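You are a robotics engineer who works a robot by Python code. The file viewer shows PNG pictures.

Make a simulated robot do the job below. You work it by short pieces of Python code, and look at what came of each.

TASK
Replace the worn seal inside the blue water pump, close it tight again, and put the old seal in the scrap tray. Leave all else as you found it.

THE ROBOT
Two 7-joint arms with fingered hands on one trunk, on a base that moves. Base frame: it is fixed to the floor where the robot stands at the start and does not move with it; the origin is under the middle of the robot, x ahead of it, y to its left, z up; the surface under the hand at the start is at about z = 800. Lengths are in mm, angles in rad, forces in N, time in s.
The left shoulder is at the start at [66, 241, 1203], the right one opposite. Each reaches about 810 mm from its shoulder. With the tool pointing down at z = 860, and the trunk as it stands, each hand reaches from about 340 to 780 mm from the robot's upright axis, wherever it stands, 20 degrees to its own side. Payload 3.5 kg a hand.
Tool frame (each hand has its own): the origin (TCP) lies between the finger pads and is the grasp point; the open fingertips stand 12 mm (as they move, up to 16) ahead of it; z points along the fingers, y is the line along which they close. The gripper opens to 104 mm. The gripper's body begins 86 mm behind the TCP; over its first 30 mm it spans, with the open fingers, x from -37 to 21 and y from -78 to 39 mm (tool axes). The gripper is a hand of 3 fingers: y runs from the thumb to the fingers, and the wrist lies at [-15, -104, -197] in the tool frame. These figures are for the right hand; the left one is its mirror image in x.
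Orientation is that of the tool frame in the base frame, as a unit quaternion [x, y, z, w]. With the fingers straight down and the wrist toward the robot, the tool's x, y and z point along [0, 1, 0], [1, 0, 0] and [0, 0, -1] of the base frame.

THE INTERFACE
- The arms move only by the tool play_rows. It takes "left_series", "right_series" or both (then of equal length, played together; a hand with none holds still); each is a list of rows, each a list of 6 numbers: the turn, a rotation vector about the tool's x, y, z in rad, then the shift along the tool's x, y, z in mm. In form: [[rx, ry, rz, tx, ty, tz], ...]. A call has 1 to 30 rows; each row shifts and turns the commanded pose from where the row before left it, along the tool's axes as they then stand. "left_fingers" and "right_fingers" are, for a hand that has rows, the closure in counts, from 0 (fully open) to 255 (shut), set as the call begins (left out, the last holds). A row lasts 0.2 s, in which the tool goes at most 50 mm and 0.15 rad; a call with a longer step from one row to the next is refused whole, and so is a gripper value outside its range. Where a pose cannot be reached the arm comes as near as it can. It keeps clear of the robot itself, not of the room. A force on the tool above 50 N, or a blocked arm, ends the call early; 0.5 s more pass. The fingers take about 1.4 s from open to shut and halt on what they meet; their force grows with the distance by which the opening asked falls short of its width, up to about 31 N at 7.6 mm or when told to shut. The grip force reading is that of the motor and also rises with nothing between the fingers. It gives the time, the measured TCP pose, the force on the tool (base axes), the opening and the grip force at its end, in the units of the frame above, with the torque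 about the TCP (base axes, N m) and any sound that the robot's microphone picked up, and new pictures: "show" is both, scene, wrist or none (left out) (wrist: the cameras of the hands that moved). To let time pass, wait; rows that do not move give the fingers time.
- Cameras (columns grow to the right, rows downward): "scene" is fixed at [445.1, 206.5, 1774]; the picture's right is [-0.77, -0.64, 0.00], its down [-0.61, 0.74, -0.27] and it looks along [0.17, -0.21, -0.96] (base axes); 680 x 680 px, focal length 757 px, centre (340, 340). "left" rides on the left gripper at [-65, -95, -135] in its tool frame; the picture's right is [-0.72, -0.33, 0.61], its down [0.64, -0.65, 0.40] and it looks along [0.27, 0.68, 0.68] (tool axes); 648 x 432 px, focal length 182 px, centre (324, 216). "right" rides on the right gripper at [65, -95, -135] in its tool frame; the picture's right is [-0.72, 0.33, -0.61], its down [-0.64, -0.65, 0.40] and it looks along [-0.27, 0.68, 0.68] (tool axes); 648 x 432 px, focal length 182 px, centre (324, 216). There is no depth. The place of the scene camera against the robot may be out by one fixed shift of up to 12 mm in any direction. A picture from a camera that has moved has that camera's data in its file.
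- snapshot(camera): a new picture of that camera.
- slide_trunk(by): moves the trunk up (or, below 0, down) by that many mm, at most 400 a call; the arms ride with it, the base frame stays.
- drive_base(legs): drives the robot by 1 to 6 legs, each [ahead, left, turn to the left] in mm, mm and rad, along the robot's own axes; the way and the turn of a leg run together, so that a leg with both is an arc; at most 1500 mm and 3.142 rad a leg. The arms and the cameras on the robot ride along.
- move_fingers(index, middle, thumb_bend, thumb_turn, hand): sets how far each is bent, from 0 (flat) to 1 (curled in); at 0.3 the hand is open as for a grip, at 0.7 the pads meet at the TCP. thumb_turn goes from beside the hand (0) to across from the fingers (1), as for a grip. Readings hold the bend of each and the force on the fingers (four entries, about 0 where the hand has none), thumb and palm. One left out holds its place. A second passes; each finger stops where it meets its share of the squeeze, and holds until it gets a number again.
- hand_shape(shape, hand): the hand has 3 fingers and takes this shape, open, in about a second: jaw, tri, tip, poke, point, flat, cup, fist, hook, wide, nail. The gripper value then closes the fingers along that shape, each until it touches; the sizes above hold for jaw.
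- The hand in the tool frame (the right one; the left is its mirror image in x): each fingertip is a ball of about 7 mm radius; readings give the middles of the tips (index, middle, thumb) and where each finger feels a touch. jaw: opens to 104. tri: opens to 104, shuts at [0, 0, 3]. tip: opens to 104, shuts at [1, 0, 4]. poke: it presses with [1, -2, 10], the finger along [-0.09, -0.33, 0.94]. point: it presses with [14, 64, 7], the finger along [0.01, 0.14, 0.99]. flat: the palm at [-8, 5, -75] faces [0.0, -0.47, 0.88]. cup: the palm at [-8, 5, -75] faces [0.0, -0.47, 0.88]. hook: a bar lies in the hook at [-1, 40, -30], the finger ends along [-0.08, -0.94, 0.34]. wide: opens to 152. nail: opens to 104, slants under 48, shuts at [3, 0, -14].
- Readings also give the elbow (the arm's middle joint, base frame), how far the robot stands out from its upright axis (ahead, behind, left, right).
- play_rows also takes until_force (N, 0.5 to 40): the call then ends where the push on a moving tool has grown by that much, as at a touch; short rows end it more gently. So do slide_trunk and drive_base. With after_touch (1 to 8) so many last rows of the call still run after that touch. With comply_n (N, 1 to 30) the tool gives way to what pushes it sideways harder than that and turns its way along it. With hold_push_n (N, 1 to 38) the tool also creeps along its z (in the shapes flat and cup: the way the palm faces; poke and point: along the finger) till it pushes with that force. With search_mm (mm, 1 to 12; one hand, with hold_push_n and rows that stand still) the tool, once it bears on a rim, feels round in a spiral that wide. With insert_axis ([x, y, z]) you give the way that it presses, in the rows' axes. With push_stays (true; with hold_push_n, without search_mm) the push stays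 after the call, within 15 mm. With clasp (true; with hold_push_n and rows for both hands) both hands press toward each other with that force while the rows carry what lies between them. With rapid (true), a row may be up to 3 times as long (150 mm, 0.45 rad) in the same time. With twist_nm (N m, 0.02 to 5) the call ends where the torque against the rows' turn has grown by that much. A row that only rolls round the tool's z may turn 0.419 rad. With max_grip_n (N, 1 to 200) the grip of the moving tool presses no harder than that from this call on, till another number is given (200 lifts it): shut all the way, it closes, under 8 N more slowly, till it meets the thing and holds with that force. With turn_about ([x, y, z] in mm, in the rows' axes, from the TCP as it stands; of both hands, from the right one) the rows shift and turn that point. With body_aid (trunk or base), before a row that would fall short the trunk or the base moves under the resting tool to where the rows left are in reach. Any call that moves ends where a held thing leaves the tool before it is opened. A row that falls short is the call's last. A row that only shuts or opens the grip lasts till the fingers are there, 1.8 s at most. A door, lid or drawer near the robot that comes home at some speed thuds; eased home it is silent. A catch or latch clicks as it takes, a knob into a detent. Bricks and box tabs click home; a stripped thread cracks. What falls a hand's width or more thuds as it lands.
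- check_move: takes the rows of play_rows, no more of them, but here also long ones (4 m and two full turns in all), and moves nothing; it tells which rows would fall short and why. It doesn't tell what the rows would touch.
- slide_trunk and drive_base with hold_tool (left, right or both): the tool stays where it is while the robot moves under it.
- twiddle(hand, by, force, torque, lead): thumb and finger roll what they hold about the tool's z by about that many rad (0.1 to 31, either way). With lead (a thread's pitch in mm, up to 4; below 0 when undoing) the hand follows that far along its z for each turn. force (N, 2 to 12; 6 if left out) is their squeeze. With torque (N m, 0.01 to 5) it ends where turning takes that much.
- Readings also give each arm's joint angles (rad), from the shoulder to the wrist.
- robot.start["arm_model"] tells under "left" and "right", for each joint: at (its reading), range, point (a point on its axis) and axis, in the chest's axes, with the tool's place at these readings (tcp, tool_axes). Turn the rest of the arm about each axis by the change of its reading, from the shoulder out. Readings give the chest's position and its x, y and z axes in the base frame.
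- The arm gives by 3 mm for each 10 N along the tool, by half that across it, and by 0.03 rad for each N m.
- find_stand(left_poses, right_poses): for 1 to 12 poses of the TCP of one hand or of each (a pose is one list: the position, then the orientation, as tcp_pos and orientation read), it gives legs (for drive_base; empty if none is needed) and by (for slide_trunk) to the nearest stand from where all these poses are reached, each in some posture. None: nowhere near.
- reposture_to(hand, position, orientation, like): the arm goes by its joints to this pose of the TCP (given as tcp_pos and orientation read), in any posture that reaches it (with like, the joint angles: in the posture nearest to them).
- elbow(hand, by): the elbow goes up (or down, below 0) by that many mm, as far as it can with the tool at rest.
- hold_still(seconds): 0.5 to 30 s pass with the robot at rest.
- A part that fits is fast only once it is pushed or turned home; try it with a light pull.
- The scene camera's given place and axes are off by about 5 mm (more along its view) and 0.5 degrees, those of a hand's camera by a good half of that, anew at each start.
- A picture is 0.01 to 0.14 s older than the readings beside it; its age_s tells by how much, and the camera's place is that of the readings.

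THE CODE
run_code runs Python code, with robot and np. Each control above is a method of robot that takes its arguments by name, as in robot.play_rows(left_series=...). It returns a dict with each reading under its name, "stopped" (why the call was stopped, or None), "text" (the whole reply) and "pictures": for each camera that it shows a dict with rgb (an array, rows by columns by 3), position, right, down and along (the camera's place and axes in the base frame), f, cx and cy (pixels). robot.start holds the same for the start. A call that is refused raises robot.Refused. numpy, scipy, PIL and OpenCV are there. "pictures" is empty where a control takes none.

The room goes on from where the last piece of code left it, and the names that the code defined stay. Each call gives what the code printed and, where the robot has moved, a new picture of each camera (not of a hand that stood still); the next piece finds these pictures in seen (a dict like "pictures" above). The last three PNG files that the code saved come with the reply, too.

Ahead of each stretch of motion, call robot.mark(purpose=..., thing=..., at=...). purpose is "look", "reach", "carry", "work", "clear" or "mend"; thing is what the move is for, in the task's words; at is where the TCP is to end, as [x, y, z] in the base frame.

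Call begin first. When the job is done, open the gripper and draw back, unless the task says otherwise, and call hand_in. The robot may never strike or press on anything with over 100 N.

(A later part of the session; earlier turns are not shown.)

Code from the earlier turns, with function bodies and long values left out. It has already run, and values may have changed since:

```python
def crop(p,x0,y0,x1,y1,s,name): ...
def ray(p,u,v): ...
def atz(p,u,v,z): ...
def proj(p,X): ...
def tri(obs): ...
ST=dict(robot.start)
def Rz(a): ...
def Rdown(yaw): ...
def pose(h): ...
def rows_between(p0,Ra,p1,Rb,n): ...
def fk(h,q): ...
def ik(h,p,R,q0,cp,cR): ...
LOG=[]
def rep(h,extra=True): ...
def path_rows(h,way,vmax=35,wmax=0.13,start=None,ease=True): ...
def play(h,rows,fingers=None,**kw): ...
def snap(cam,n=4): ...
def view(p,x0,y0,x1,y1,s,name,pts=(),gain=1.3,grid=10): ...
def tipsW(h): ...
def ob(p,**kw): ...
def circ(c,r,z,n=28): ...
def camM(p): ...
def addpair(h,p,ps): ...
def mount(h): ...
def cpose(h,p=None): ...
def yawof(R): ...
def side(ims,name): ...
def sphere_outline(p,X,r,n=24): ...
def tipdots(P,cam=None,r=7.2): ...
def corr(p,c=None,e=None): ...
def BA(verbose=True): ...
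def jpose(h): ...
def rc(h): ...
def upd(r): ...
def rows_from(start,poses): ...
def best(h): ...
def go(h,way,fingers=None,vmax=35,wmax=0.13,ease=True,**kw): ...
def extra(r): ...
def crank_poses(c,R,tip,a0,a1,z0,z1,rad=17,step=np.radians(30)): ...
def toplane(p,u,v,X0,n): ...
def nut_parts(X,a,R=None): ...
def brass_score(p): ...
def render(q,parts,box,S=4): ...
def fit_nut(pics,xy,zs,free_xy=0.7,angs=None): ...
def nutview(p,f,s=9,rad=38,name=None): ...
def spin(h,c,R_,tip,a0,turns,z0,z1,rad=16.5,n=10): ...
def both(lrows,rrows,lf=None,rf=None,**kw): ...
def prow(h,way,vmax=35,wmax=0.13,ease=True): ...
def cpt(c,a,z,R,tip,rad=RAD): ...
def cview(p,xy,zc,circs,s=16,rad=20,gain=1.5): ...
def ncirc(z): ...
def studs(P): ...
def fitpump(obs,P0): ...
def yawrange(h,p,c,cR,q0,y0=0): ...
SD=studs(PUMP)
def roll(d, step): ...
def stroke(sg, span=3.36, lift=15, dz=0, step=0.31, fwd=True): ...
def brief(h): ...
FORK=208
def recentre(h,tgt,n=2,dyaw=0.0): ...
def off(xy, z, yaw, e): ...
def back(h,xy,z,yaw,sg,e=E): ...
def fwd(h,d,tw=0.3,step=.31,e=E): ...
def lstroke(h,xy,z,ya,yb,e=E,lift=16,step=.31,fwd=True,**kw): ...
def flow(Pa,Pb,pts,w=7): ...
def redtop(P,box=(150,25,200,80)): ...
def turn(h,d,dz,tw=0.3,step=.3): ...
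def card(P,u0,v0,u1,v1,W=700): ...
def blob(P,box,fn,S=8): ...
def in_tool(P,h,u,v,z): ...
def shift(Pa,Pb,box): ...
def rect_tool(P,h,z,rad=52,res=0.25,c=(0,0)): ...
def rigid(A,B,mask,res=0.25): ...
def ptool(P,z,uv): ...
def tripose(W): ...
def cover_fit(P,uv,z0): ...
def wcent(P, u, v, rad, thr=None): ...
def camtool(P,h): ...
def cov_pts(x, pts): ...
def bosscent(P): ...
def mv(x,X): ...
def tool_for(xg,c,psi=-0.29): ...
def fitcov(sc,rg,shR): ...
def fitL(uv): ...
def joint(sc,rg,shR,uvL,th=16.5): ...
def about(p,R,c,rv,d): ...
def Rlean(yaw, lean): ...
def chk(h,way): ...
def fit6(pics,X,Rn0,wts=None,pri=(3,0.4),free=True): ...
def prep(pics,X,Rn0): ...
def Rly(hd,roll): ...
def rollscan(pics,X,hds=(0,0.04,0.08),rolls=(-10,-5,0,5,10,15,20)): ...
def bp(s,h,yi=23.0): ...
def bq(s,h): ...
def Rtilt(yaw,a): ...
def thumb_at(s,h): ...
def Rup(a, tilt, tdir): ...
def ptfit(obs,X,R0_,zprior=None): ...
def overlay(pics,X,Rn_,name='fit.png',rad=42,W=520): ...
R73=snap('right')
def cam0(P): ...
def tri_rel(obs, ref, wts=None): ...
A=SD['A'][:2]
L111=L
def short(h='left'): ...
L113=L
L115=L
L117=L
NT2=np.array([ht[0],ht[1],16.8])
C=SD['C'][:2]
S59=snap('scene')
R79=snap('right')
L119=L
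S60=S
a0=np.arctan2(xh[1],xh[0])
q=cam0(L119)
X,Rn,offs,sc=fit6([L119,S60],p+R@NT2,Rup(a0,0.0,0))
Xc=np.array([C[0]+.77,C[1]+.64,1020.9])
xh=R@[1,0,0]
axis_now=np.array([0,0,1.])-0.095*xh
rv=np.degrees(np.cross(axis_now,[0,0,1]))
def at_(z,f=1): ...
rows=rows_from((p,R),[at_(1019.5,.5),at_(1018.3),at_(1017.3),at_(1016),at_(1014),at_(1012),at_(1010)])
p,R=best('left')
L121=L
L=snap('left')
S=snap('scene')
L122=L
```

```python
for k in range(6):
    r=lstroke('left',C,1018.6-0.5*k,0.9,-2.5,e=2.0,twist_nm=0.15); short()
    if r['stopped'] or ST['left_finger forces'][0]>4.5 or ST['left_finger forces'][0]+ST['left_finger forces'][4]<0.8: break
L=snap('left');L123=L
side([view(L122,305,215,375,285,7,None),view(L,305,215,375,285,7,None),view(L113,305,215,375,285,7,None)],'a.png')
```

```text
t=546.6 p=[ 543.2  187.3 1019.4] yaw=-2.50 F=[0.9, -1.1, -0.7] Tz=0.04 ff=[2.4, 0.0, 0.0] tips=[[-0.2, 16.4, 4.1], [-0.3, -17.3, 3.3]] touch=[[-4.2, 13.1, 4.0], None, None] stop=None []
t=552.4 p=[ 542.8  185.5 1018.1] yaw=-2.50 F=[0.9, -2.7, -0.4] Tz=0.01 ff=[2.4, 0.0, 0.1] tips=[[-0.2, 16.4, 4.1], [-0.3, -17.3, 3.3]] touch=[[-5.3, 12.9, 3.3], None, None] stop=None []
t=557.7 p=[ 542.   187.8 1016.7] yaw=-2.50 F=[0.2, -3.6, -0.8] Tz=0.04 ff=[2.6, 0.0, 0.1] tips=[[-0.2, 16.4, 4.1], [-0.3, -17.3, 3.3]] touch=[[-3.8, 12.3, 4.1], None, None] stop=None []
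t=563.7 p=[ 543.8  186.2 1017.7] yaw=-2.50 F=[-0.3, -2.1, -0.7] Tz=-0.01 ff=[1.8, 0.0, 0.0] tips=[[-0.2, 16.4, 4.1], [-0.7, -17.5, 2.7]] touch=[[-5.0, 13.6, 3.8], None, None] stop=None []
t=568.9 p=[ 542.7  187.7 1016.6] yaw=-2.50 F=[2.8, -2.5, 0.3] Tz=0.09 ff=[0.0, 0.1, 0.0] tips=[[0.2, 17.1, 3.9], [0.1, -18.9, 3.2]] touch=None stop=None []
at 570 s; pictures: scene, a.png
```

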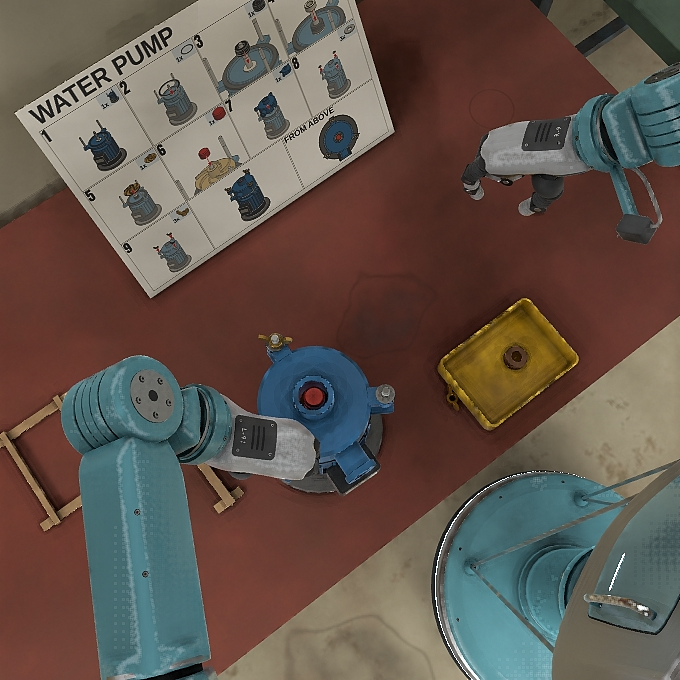

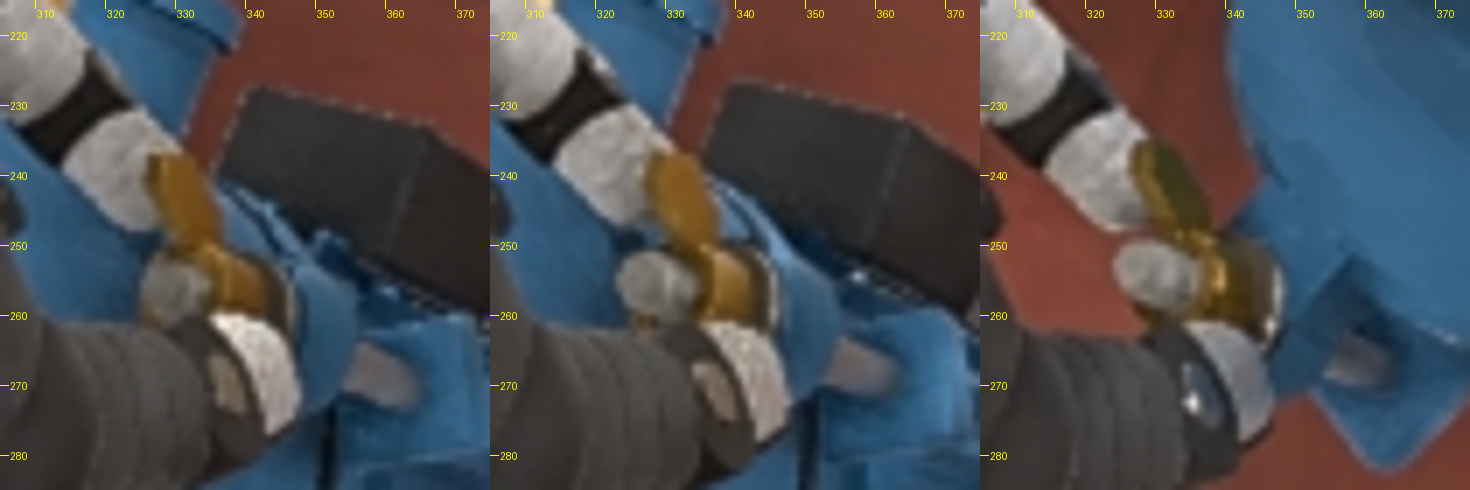

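```python
for k in range(2):
    r=lstroke('left',C,1016.0-0.4*k,0.9,-2.5,e=1.0,step=.26,twist_nm=0.15); short()
    if r['stopped'] or ST['left_finger forces'][0]>4.5: break
L=snap('left');L124=L
side([view(L123,305,215,375,285,7,None),view(L,305,215,375,285,7,None),view(L113,305,215,375,285,7,None)],'a.png')
```

```text
t=576.5 p=[ 542.5  185.8 1015.1] yaw=-2.49 F=[1.6, -3.6, 0.6] Tz=0.03 ff=[3.3, 0.1, 0.3] tips=[[-0.2, 15.2, 4.1], [0.4, -16.6, 2.7]] touch=[[-3.5, 15.0, 4.5], None, None] stop=None []
t=582.3 p=[ 548.3  184.7 1015.8] yaw=-2.50 F=[9.9, -6.6, 1.6] Tz=0.19 ff=[11.0, 0.0, 2.4] tips=[[0.2, 17.0, 2.9], [-0.1, -19.8, 3.9]] touch=[[-2.3, 19.2, -0.6], None, [-1.0, -13.5, 4.0]] stop=None []
at 582 s; pictures: scene, left, a.png
```

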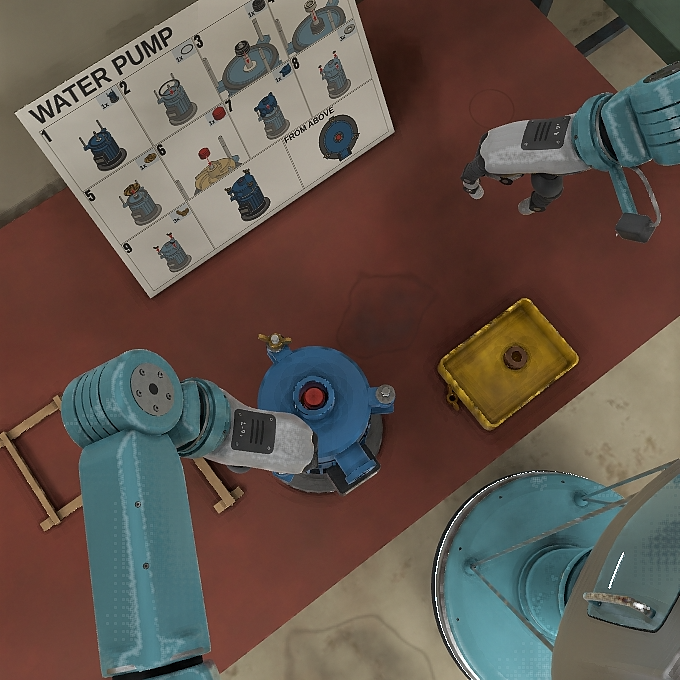

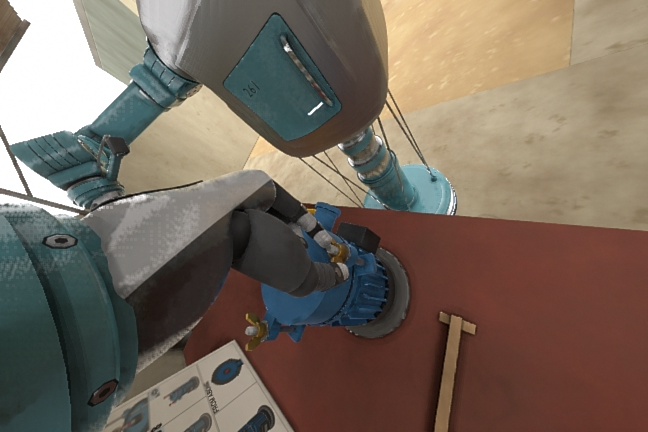

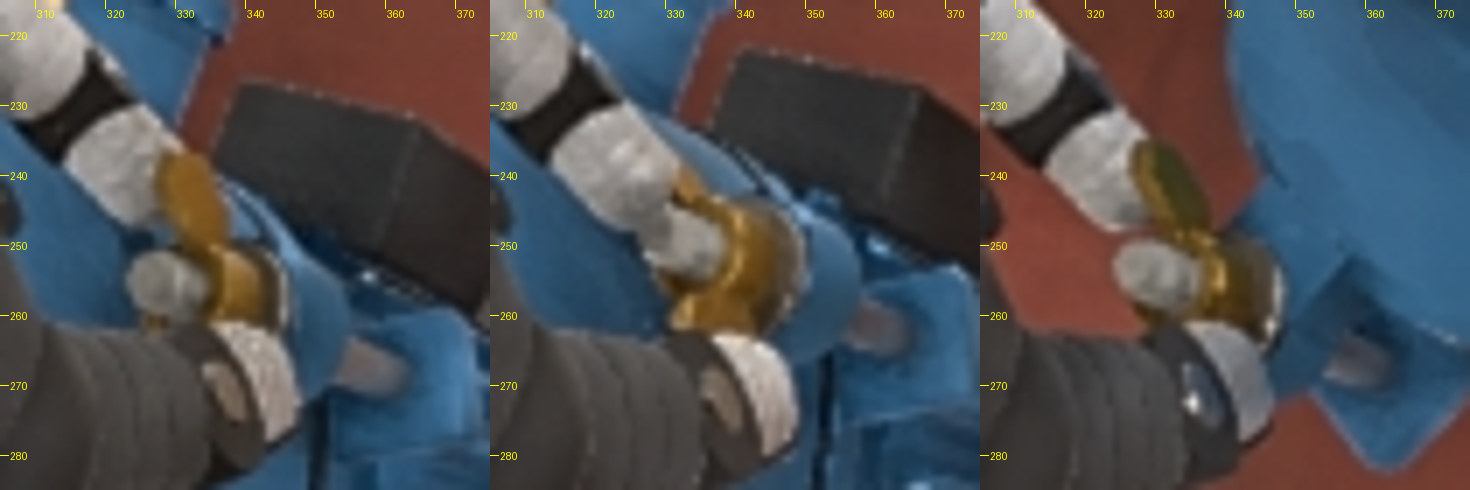

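```python
p,R=best('left')
r=go('left',[(np.array([*C,1015.3]),Rdown(-1.45))],vmax=5,wmax=.2); short()
L=snap('left');S=snap('scene');L125=L;S62=S
print(fit_nut([L,S],C,[998,999,1000]))
print(shift(S59,S,(330,360,410,420)),shift(S59,S,(255,325,300,375)))
side([view(L,305,215,375,285,8,None),view(S,256,437,306,487,11,None)],'a.png')
```

```text
t=584.2 p=[ 539.8  188.4 1015. ] yaw=-1.45 F=[-0.1, -0.6, 0.1] Tz=-0.01 ff=[0.1, 0.0, 0.1] tips=[[0.2, 17.0, 2.9], [-0.8, -18.1, 2.7]] touch=None stop=None []
{'a': np.float64(0.6477095806445904), 'deg': np.float64(37.1), 'z': np.float64(997.8), 'xy': array([544.1, 185.5]), 'score': 149}
([0.5, 0.11], 0.877) ([0.09, 0.1], 0.865)
at 584 s; pictures: scene, left, a.png
```

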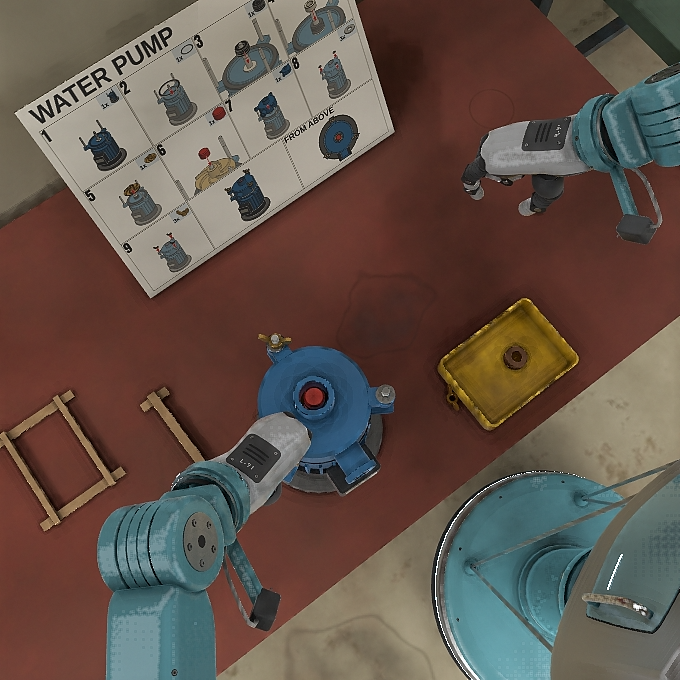

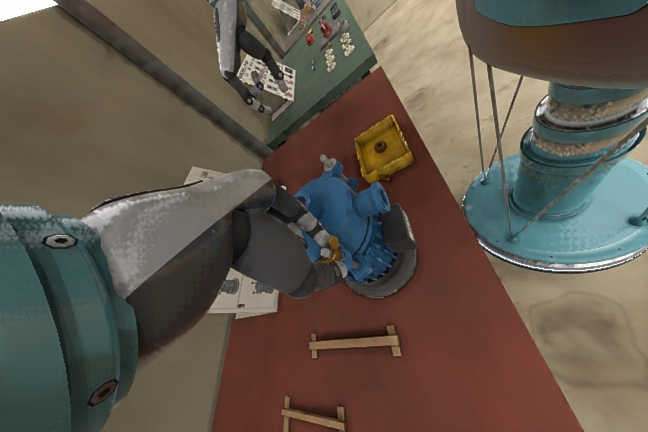

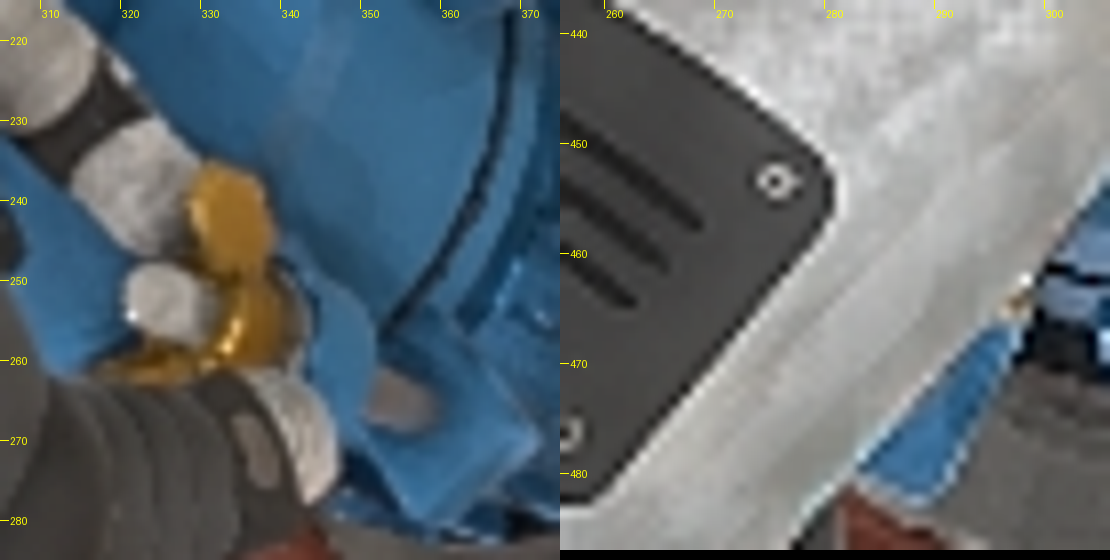

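```python
r=go('left',[(np.array([*C,1015.0]),Rdown(-1.88))],vmax=3,wmax=.15); short()
ims=[]
for k in range(3):
    r=play('left',[[0,0,.06,0,0,0]]*2+[[0]*6]*2,twist_nm=0.2); short()
    L=snap('left'); f=fit_nut([L],C,[997.8],angs=np.radians([10,20,30,40])); print('   wing',f['deg'],f['z'],f['xy'])
    ims.append(view(L,310,222,365,280,8,None))
    if ST['left_ft_torque'][2]>0.25: break
side(ims,'a.png')
```

```text
t=585.5 p=[ 544.   184.4 1014.3] yaw=-1.88 F=[0.1, -0.1, -0.4] Tz=-0.02 ff=[0.1, 0.1, 0.0] tips=[[0.2, 17.0, 2.9], [-0.8, -18.1, 2.7]] touch=None stop=None []
t=586.4 p=[ 543.8  185.  1015.8] yaw=-2.00 F=[0.7, -0.3, 0.4] Tz=0.02 ff=[0.0, 0.0, 0.0] tips=[[0.2, 17.0, 2.9], [-0.8, -18.1, 2.7]] touch=None stop=None []
   wing 33.2 997.6 [544.4 185.2]
t=587.7 p=[ 543.8  185.1 1016.2] yaw=-2.12 F=[0.2, 0.0, 0.4] Tz=0.02 ff=[1.5, 0.0, 0.6] tips=[[-0.1, 17.3, 4.4], [-0.8, -18.1, 2.7]] touch=[[-5.3, 14.5, 4.6], None, [6.0, -14.1, 3.1]] stop=None []
   wing 31.8 999.5 [544.  185.2]
t=589.0 p=[ 544.2  185.2 1015.6] yaw=-2.24 F=[1.3, -1.6, -1.5] Tz=0.16 ff=[5.5, 0.0, 3.5] tips=[[0.3, 18.5, 4.1], [-0.7, -18.3, 3.2]] touch=[[-4.5, 16.0, 4.2], None, [4.6, -16.0, 2.9]] stop=None []
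   wing 31.5 998.2 [543.8 185.5]
at 589 s; pictures: scene, left, a.png
```

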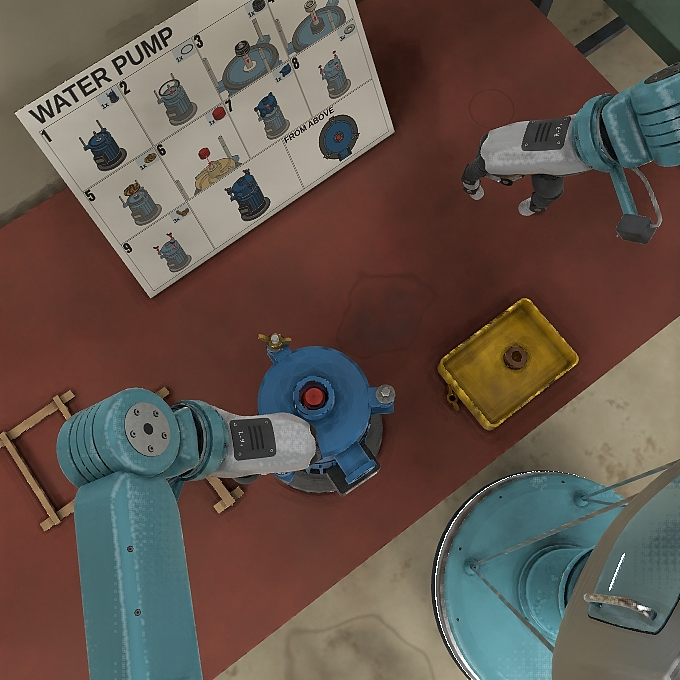

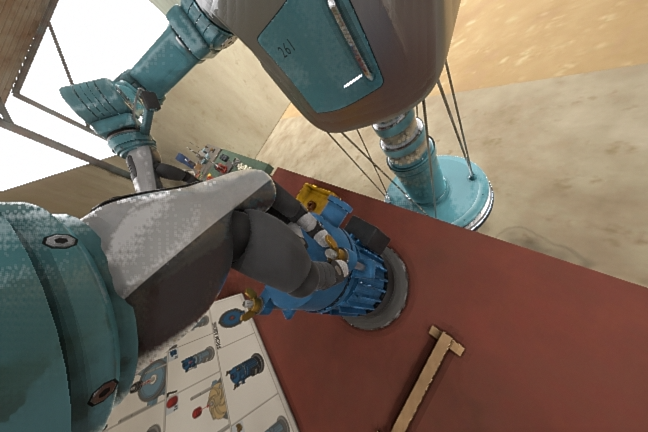

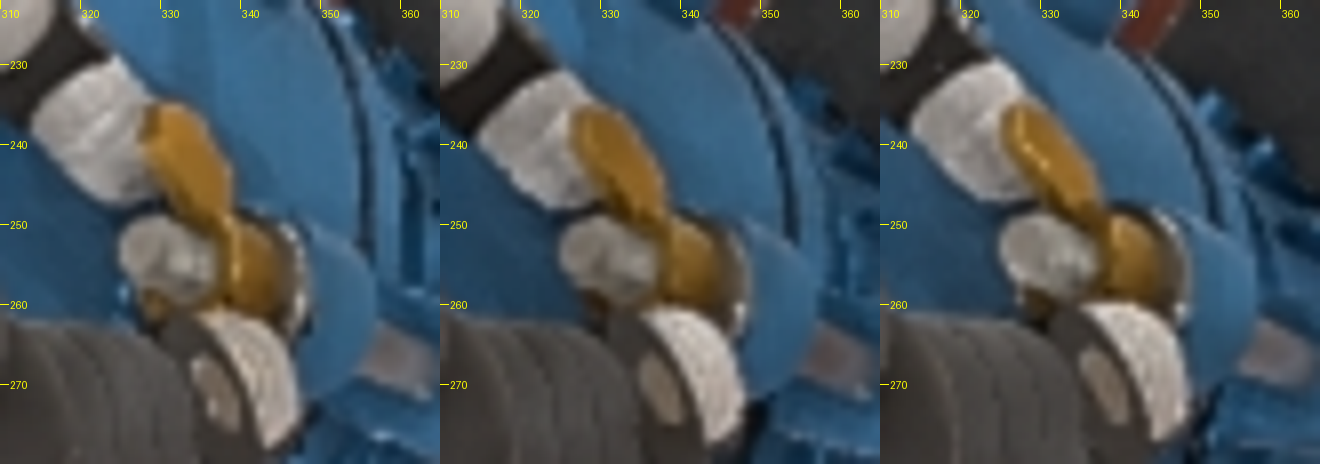

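```python
ims=[]
for k in range(2):
    r=play('left',[[0,0,.05,0,0,0]]*2+[[0]*6]*2,twist_nm=0.2); short()
    L=snap('left'); f=fit_nut([L],C,[997.8],angs=np.radians([10,20,30,40])); print('   wing',f['deg'],f['z'],f['xy'])
    ims.append(view(L,310,222,365,280,8,None))
    if ST['left_ft_torque'][2]>0.29: break
side(ims,'a.png')
```

```text
t=589.9 p=[ 543.9  184.7 1015.8] yaw=-2.33 F=[-1.1, -0.4, -1.1] Tz=0.2 ff=[5.7, 0.0, 5.7] tips=[[-0.6, 17.9, 4.0], [-0.7, -18.3, 3.2]] touch=[[-3.6, 15.1, 3.7], None, [5.1, -16.1, 3.4]] stop=None []
   wing 25.6 998.8 [544.  185.4]
t=591.2 p=[ 543.9  184.4 1015.5] yaw=-2.44 F=[0.3, 0.2, 0.4] Tz=0.03 ff=[0.1, 0.0, 0.0] tips=[[-0.1, 15.8, 4.5], [1.2, -17.0, 3.0]] touch=None stop=None []
   wing 15.0 999.9 [544.3 185.1]
at 591 s; pictures: scene, left, a.png
```

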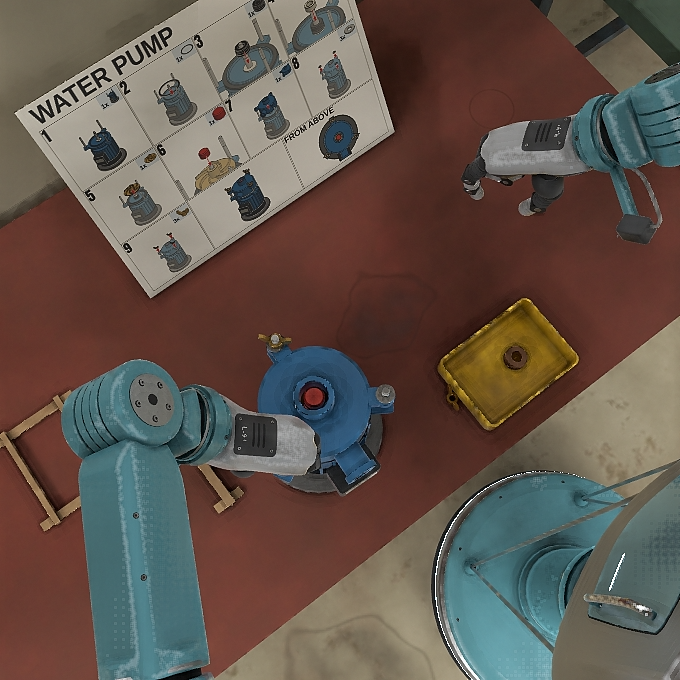

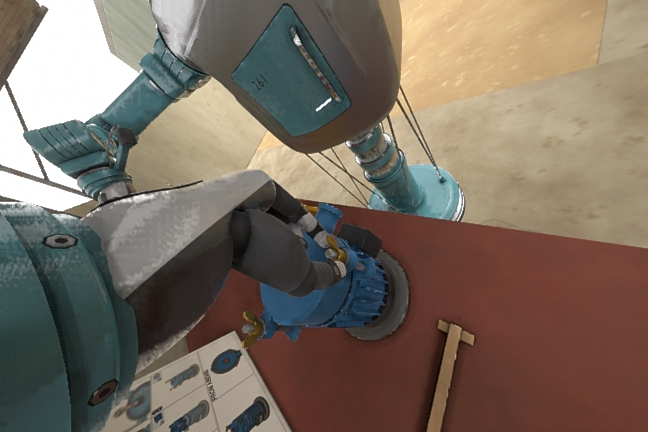

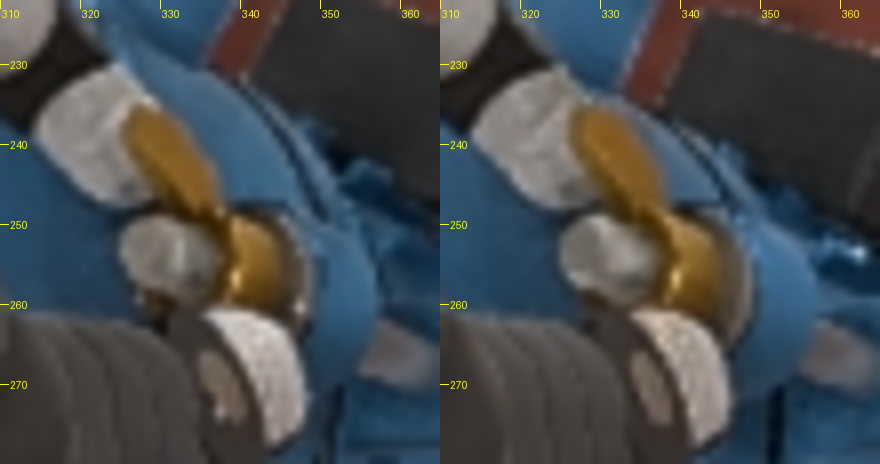

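```python
for l in LOG[-8:]:
    print(l['time_s'],[x for x in l['text'].split('\n') if not x.startswith(('left_','right_','chest','trunk','stands','time_s','robot x'))], l.get('heard'))
print([ (l['time_s'],l['heard']) for l in LOG if 'heard' in l])
L=snap('left',8);L126=L
for nm,P,xy in(('C now',L126,C),('C 125',L125,C),('A end',L115,A),('A before',L113,A),('A first',L111,A),('C first',L122,C)):
    print(nm,fit_nut([P],xy,[997,999,1001,1003]))
side([view(L126,315,228,357,272,12,None,gain=1.5),view(L125,310,228,352,272,12,None,gain=1.5),view(L115,315,228,357,272,12,None,gain=1.5)],'a.png')
```

```text
582.3 ["left joints allow a turn about the tool's z of: [1.396, -4.363]"] None
584.2 ["left joints allow a turn about the tool's z of: [2.443, -3.316]"] None
585.5 ["left joints allow a turn about the tool's z of: [2.094, -4.189]"] None
586.4 ["left joints allow a turn about the tool's z of: [1.92, -3.84]"] None
587.7 ["left joints allow a turn about the tool's z of: [1.745, -4.014]"] None
589.0 ["left joints allow a turn about the tool's z of: [1.745, -4.538]"] None
589.9 ["left joints allow a turn about the tool's z of: [1.571, -4.189]"] None
591.2 ["left joints allow a turn about the tool's z of: [1.571, -4.712]"] None
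[(246.3, 'pop'), (319.0, 'thud'), (368.0, 'snap')]
C now {'a': np.float64(0.06534920603573938), 'deg': np.float64(3.7), 'z': np.float64(1000.8), 'xy': array([543.9, 185.4]), 'score': 115}
C 125 {'a': np.float64(0.6255568113997052), 'deg': np.float64(35.8), 'z': np.float64(997.5), 'xy': array([544.4, 185.6]), 'score': 150}
A end {'a': np.float64(0.8773456786317938), 'deg': np.float64(50.3), 'z': np.float64(993.9), 'xy': array([633.1,  92.8]), 'score': 75}
A before {'a': np.float64(0.692308562368789), 'deg': np.float64(39.7), 'z': np.float64(996.1), 'xy': array([633.5,  93. ]), 'score': 76}
A first {'a': np.float64(0.5667391076090101), 'deg': np.float64(32.5), 'z': np.float64(999.2), 'xy': array([633.2,  92.8]), 'score': 76}
C first {'a': np.float64(0.07762537417584099), 'deg': np.float64(4.4), 'z': np.float64(1002.6), 'xy': array([544.1, 185.3]), 'score': 110}
at 591 s; pictures: a.png
```

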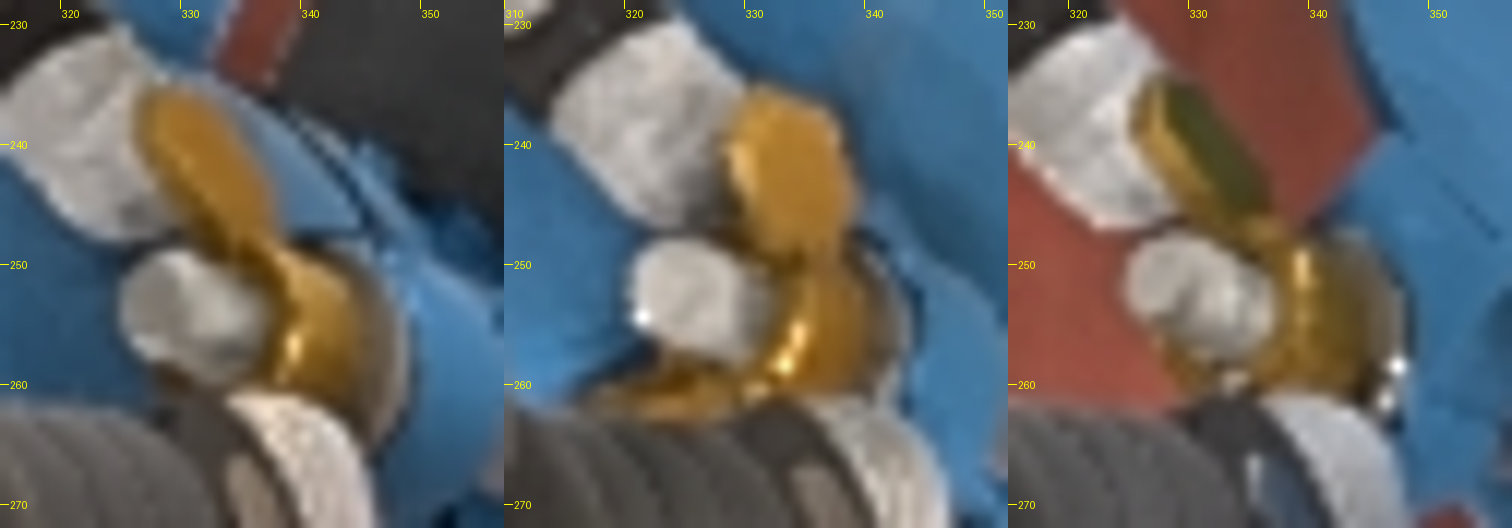

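```python
ims=[]
for k in range(3):
    r=play('left',[[0,0,.05,0,0,0]]*2+[[0]*6]*2,twist_nm=0.2); short(); print('   ',ST.get('left_mean force'))
    L=snap('left')
    ims.append(view(L,310,222,365,280,8,None))
    if ST['left_ft_torque'][2]>0.19: break
side(ims,'a.png')
```

```text
t=592.5 p=[ 543.8  184.7 1015.6] yaw=-2.54 F=[0.2, -0.9, 1.0] Tz=0.05 ff=[2.2, 0.0, 1.4] tips=[[0.5, 16.8, 3.9], [-0.9, -18.4, 2.7]] touch=[[-3.3, 14.8, 4.1], None, [3.6, -15.2, 2.8]] stop=None []
    [0.37, -0.72, -0.21]
t=593.8 p=[ 544.2  185.1 1016.3] yaw=-2.64 F=[0.7, -1.6, 0.3] Tz=0.01 ff=[0.5, 0.0, 0.1] tips=[[0.5, 16.8, 3.9], [-0.1, -17.0, 3.6]] touch=[[-4.6, 13.7, 3.7], None, None] stop=None []
    [0.97, -0.99, 0.47]
t=594.7 p=[ 544.3  184.7 1015.8] yaw=-2.74 F=[0.7, -1.8, 0.8] Tz=0.08 ff=[2.7, 0.1, 1.0] tips=[[0.5, 16.8, 3.9], [-0.7, -18.3, 2.8]] touch=[[-4.0, 15.6, 4.2], None, [4.4, -16.1, 3.1]] stop=None []
    [1.2, -1.63, 0.09]
at 595 s; pictures: scene, left, a.png
```

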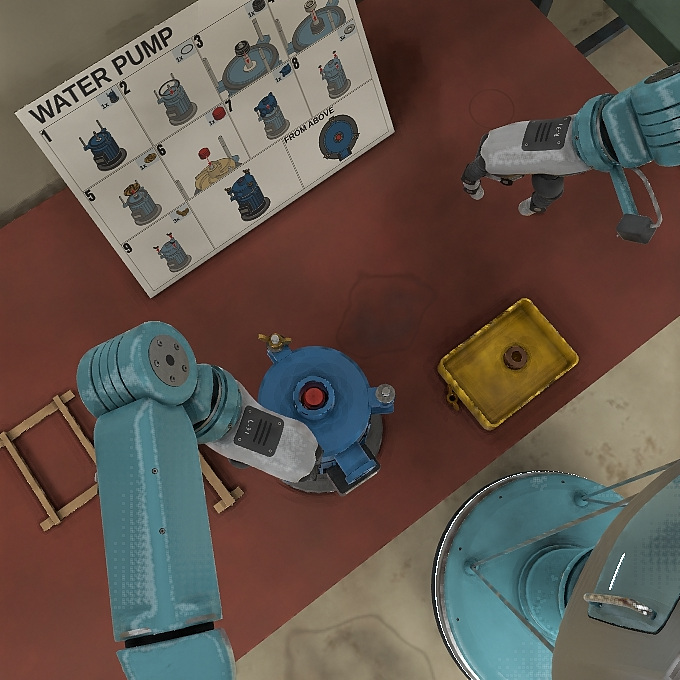

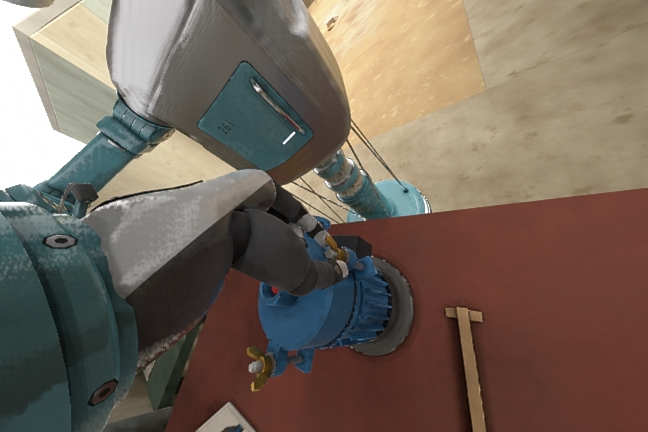

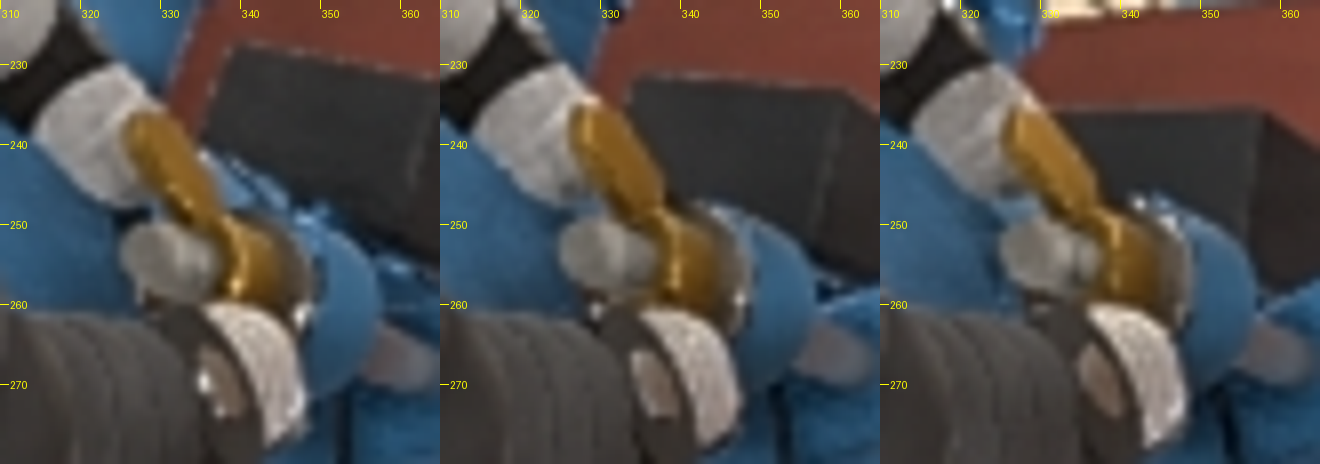

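```python
Rr=snap('right',8);R81=Rr
ims=[view(P,70,0,280,200,3.4,None,grid=20) for P in(R79,R81)]
side(ims,'a.png')
ims=[view(P,110,50,165,115,8,None) for P in(R73,R79,R81)]
side(ims,'b.png')
ims=[view(P,215,50,265,110,9,None) for P in(R73,R79,R81)]
side(ims,'c.png')
```

```text
at 595 s; pictures: a.png, b.png, c.png
```

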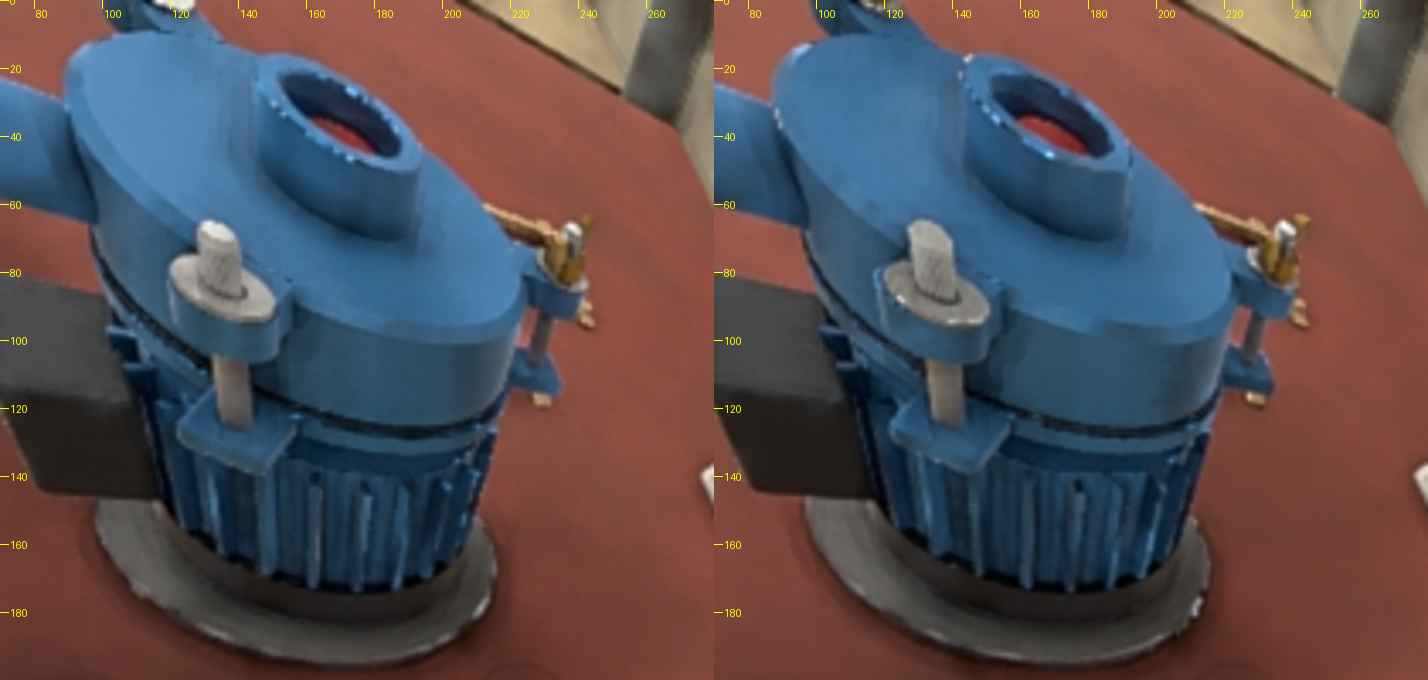

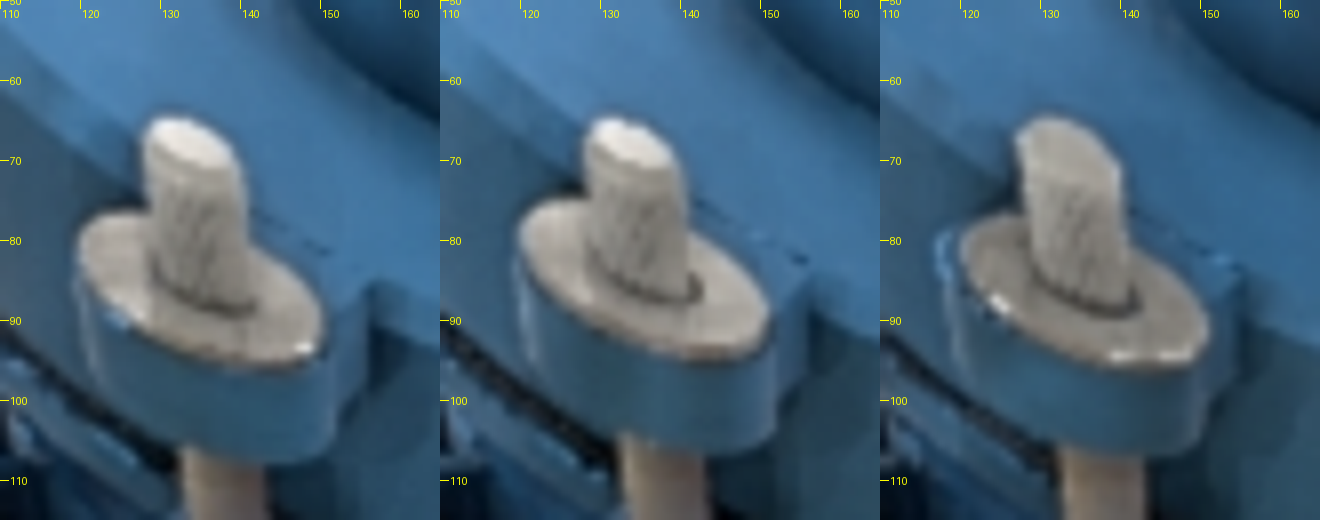

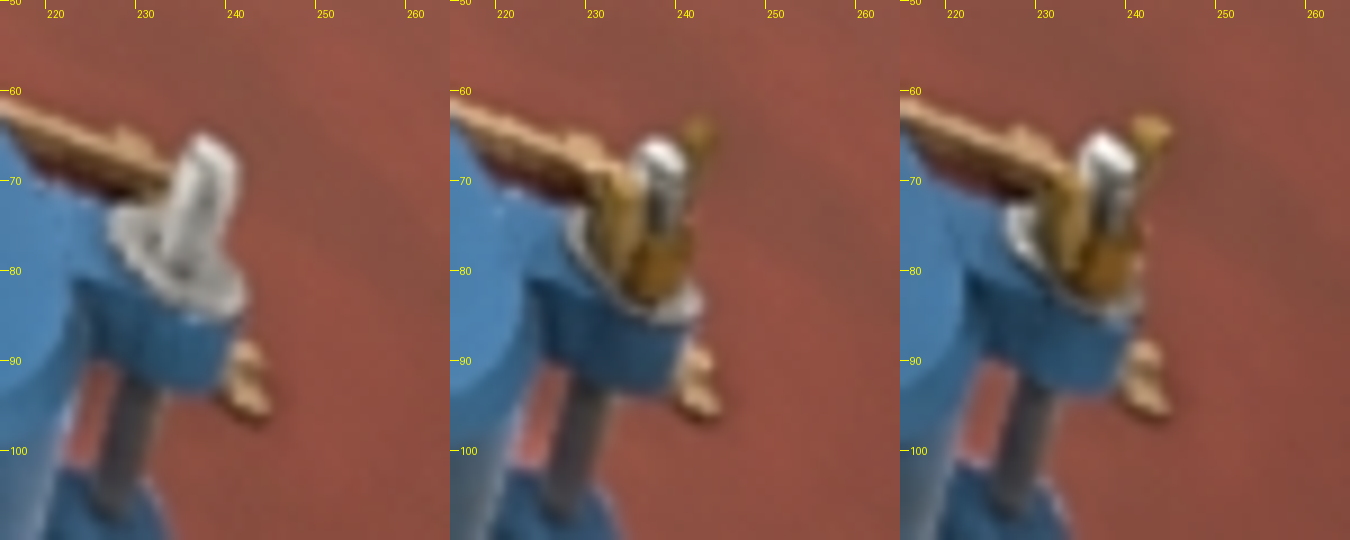

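```python
rows=roll(-0.8,.1)
print(robot.check_move(left_series=rows)['text'].split('\n')[0])
r=play('left',rows+[[0]*6],twist_nm=0.1); short()
Rr=snap('right',8);R82=Rr;L=snap('left');L127=L
side([view(P,110,50,165,115,7,None) for P in(R81,R82)]+[view(L,310,222,365,280,8,None)],'a.png')
```

```text
every row is in reach
t=595.7 p=[ 543.4  184.3 1015.3] yaw=-2.89 F=[0.5, -1.8, -0.3] Tz=0.11 ff=[4.3, 0.0, 3.3] tips=[[0.5, 16.8, 3.9], [-0.7, -18.2, 3.6]] touch=[[-4.5, 15.9, 4.1], None, [4.2, -17.2, 2.6]] stop=stopped in row 3 (left hand): the torque grew by the amount asked; the commanded pose is now the measured one []
at 596 s; pictures: scene, left, a.png
```

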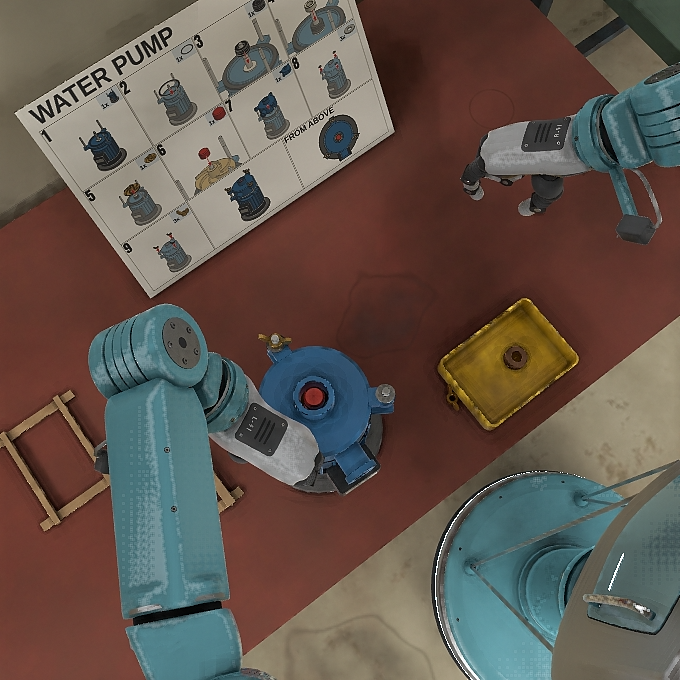

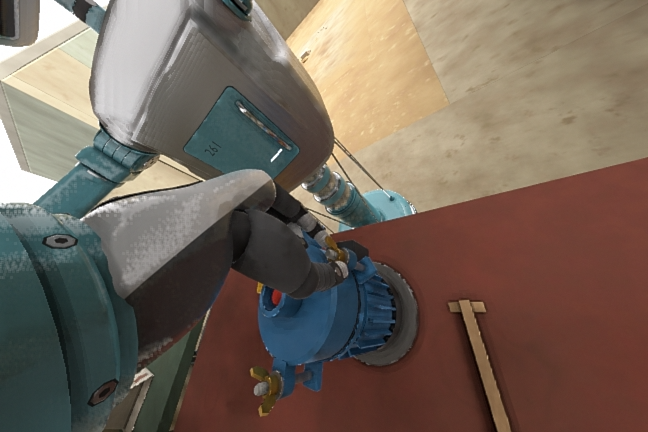

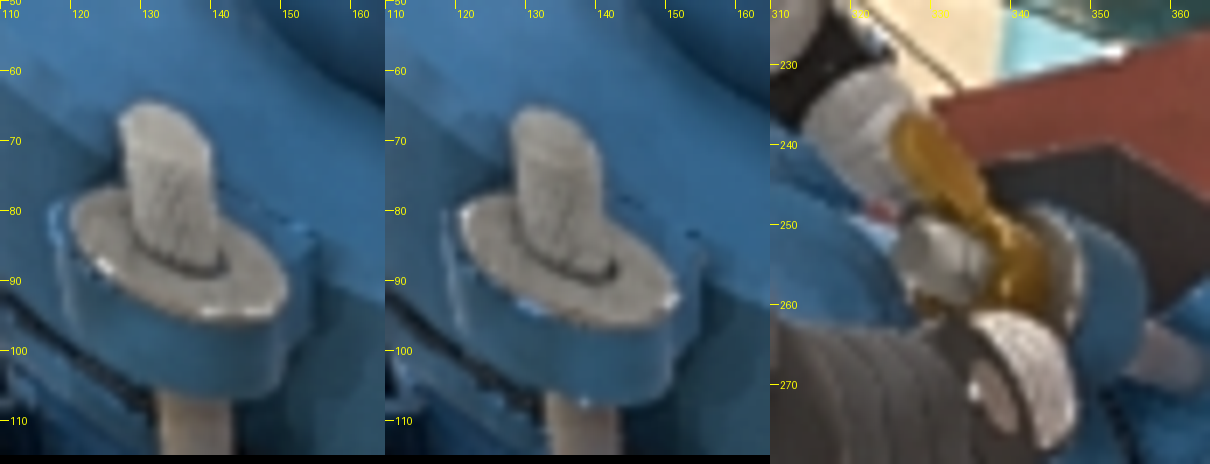

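```python
S=snap('scene',8);Rr=snap('right',8);S63=S;R83=Rr
N3=np.array([450.5,-22.])
c=proj(cam0(Rr),[*N3,810]);print(c)
c=c.astype(int)
side([view(S,425,365,485,430,10,None,gain=1.6,grid=5),view(Rr,max(0,c[0]-40),c[1]-40,max(0,c[0]-40)+80,c[1]+40,8,None,gain=1.5)],'a.png')
view(Rr,0,0,648,432,1.8,'b.png',grid=50,gain=1.1)
```

```text
[130.1  246.28]
at 596 s; pictures: a.png, b.png
```

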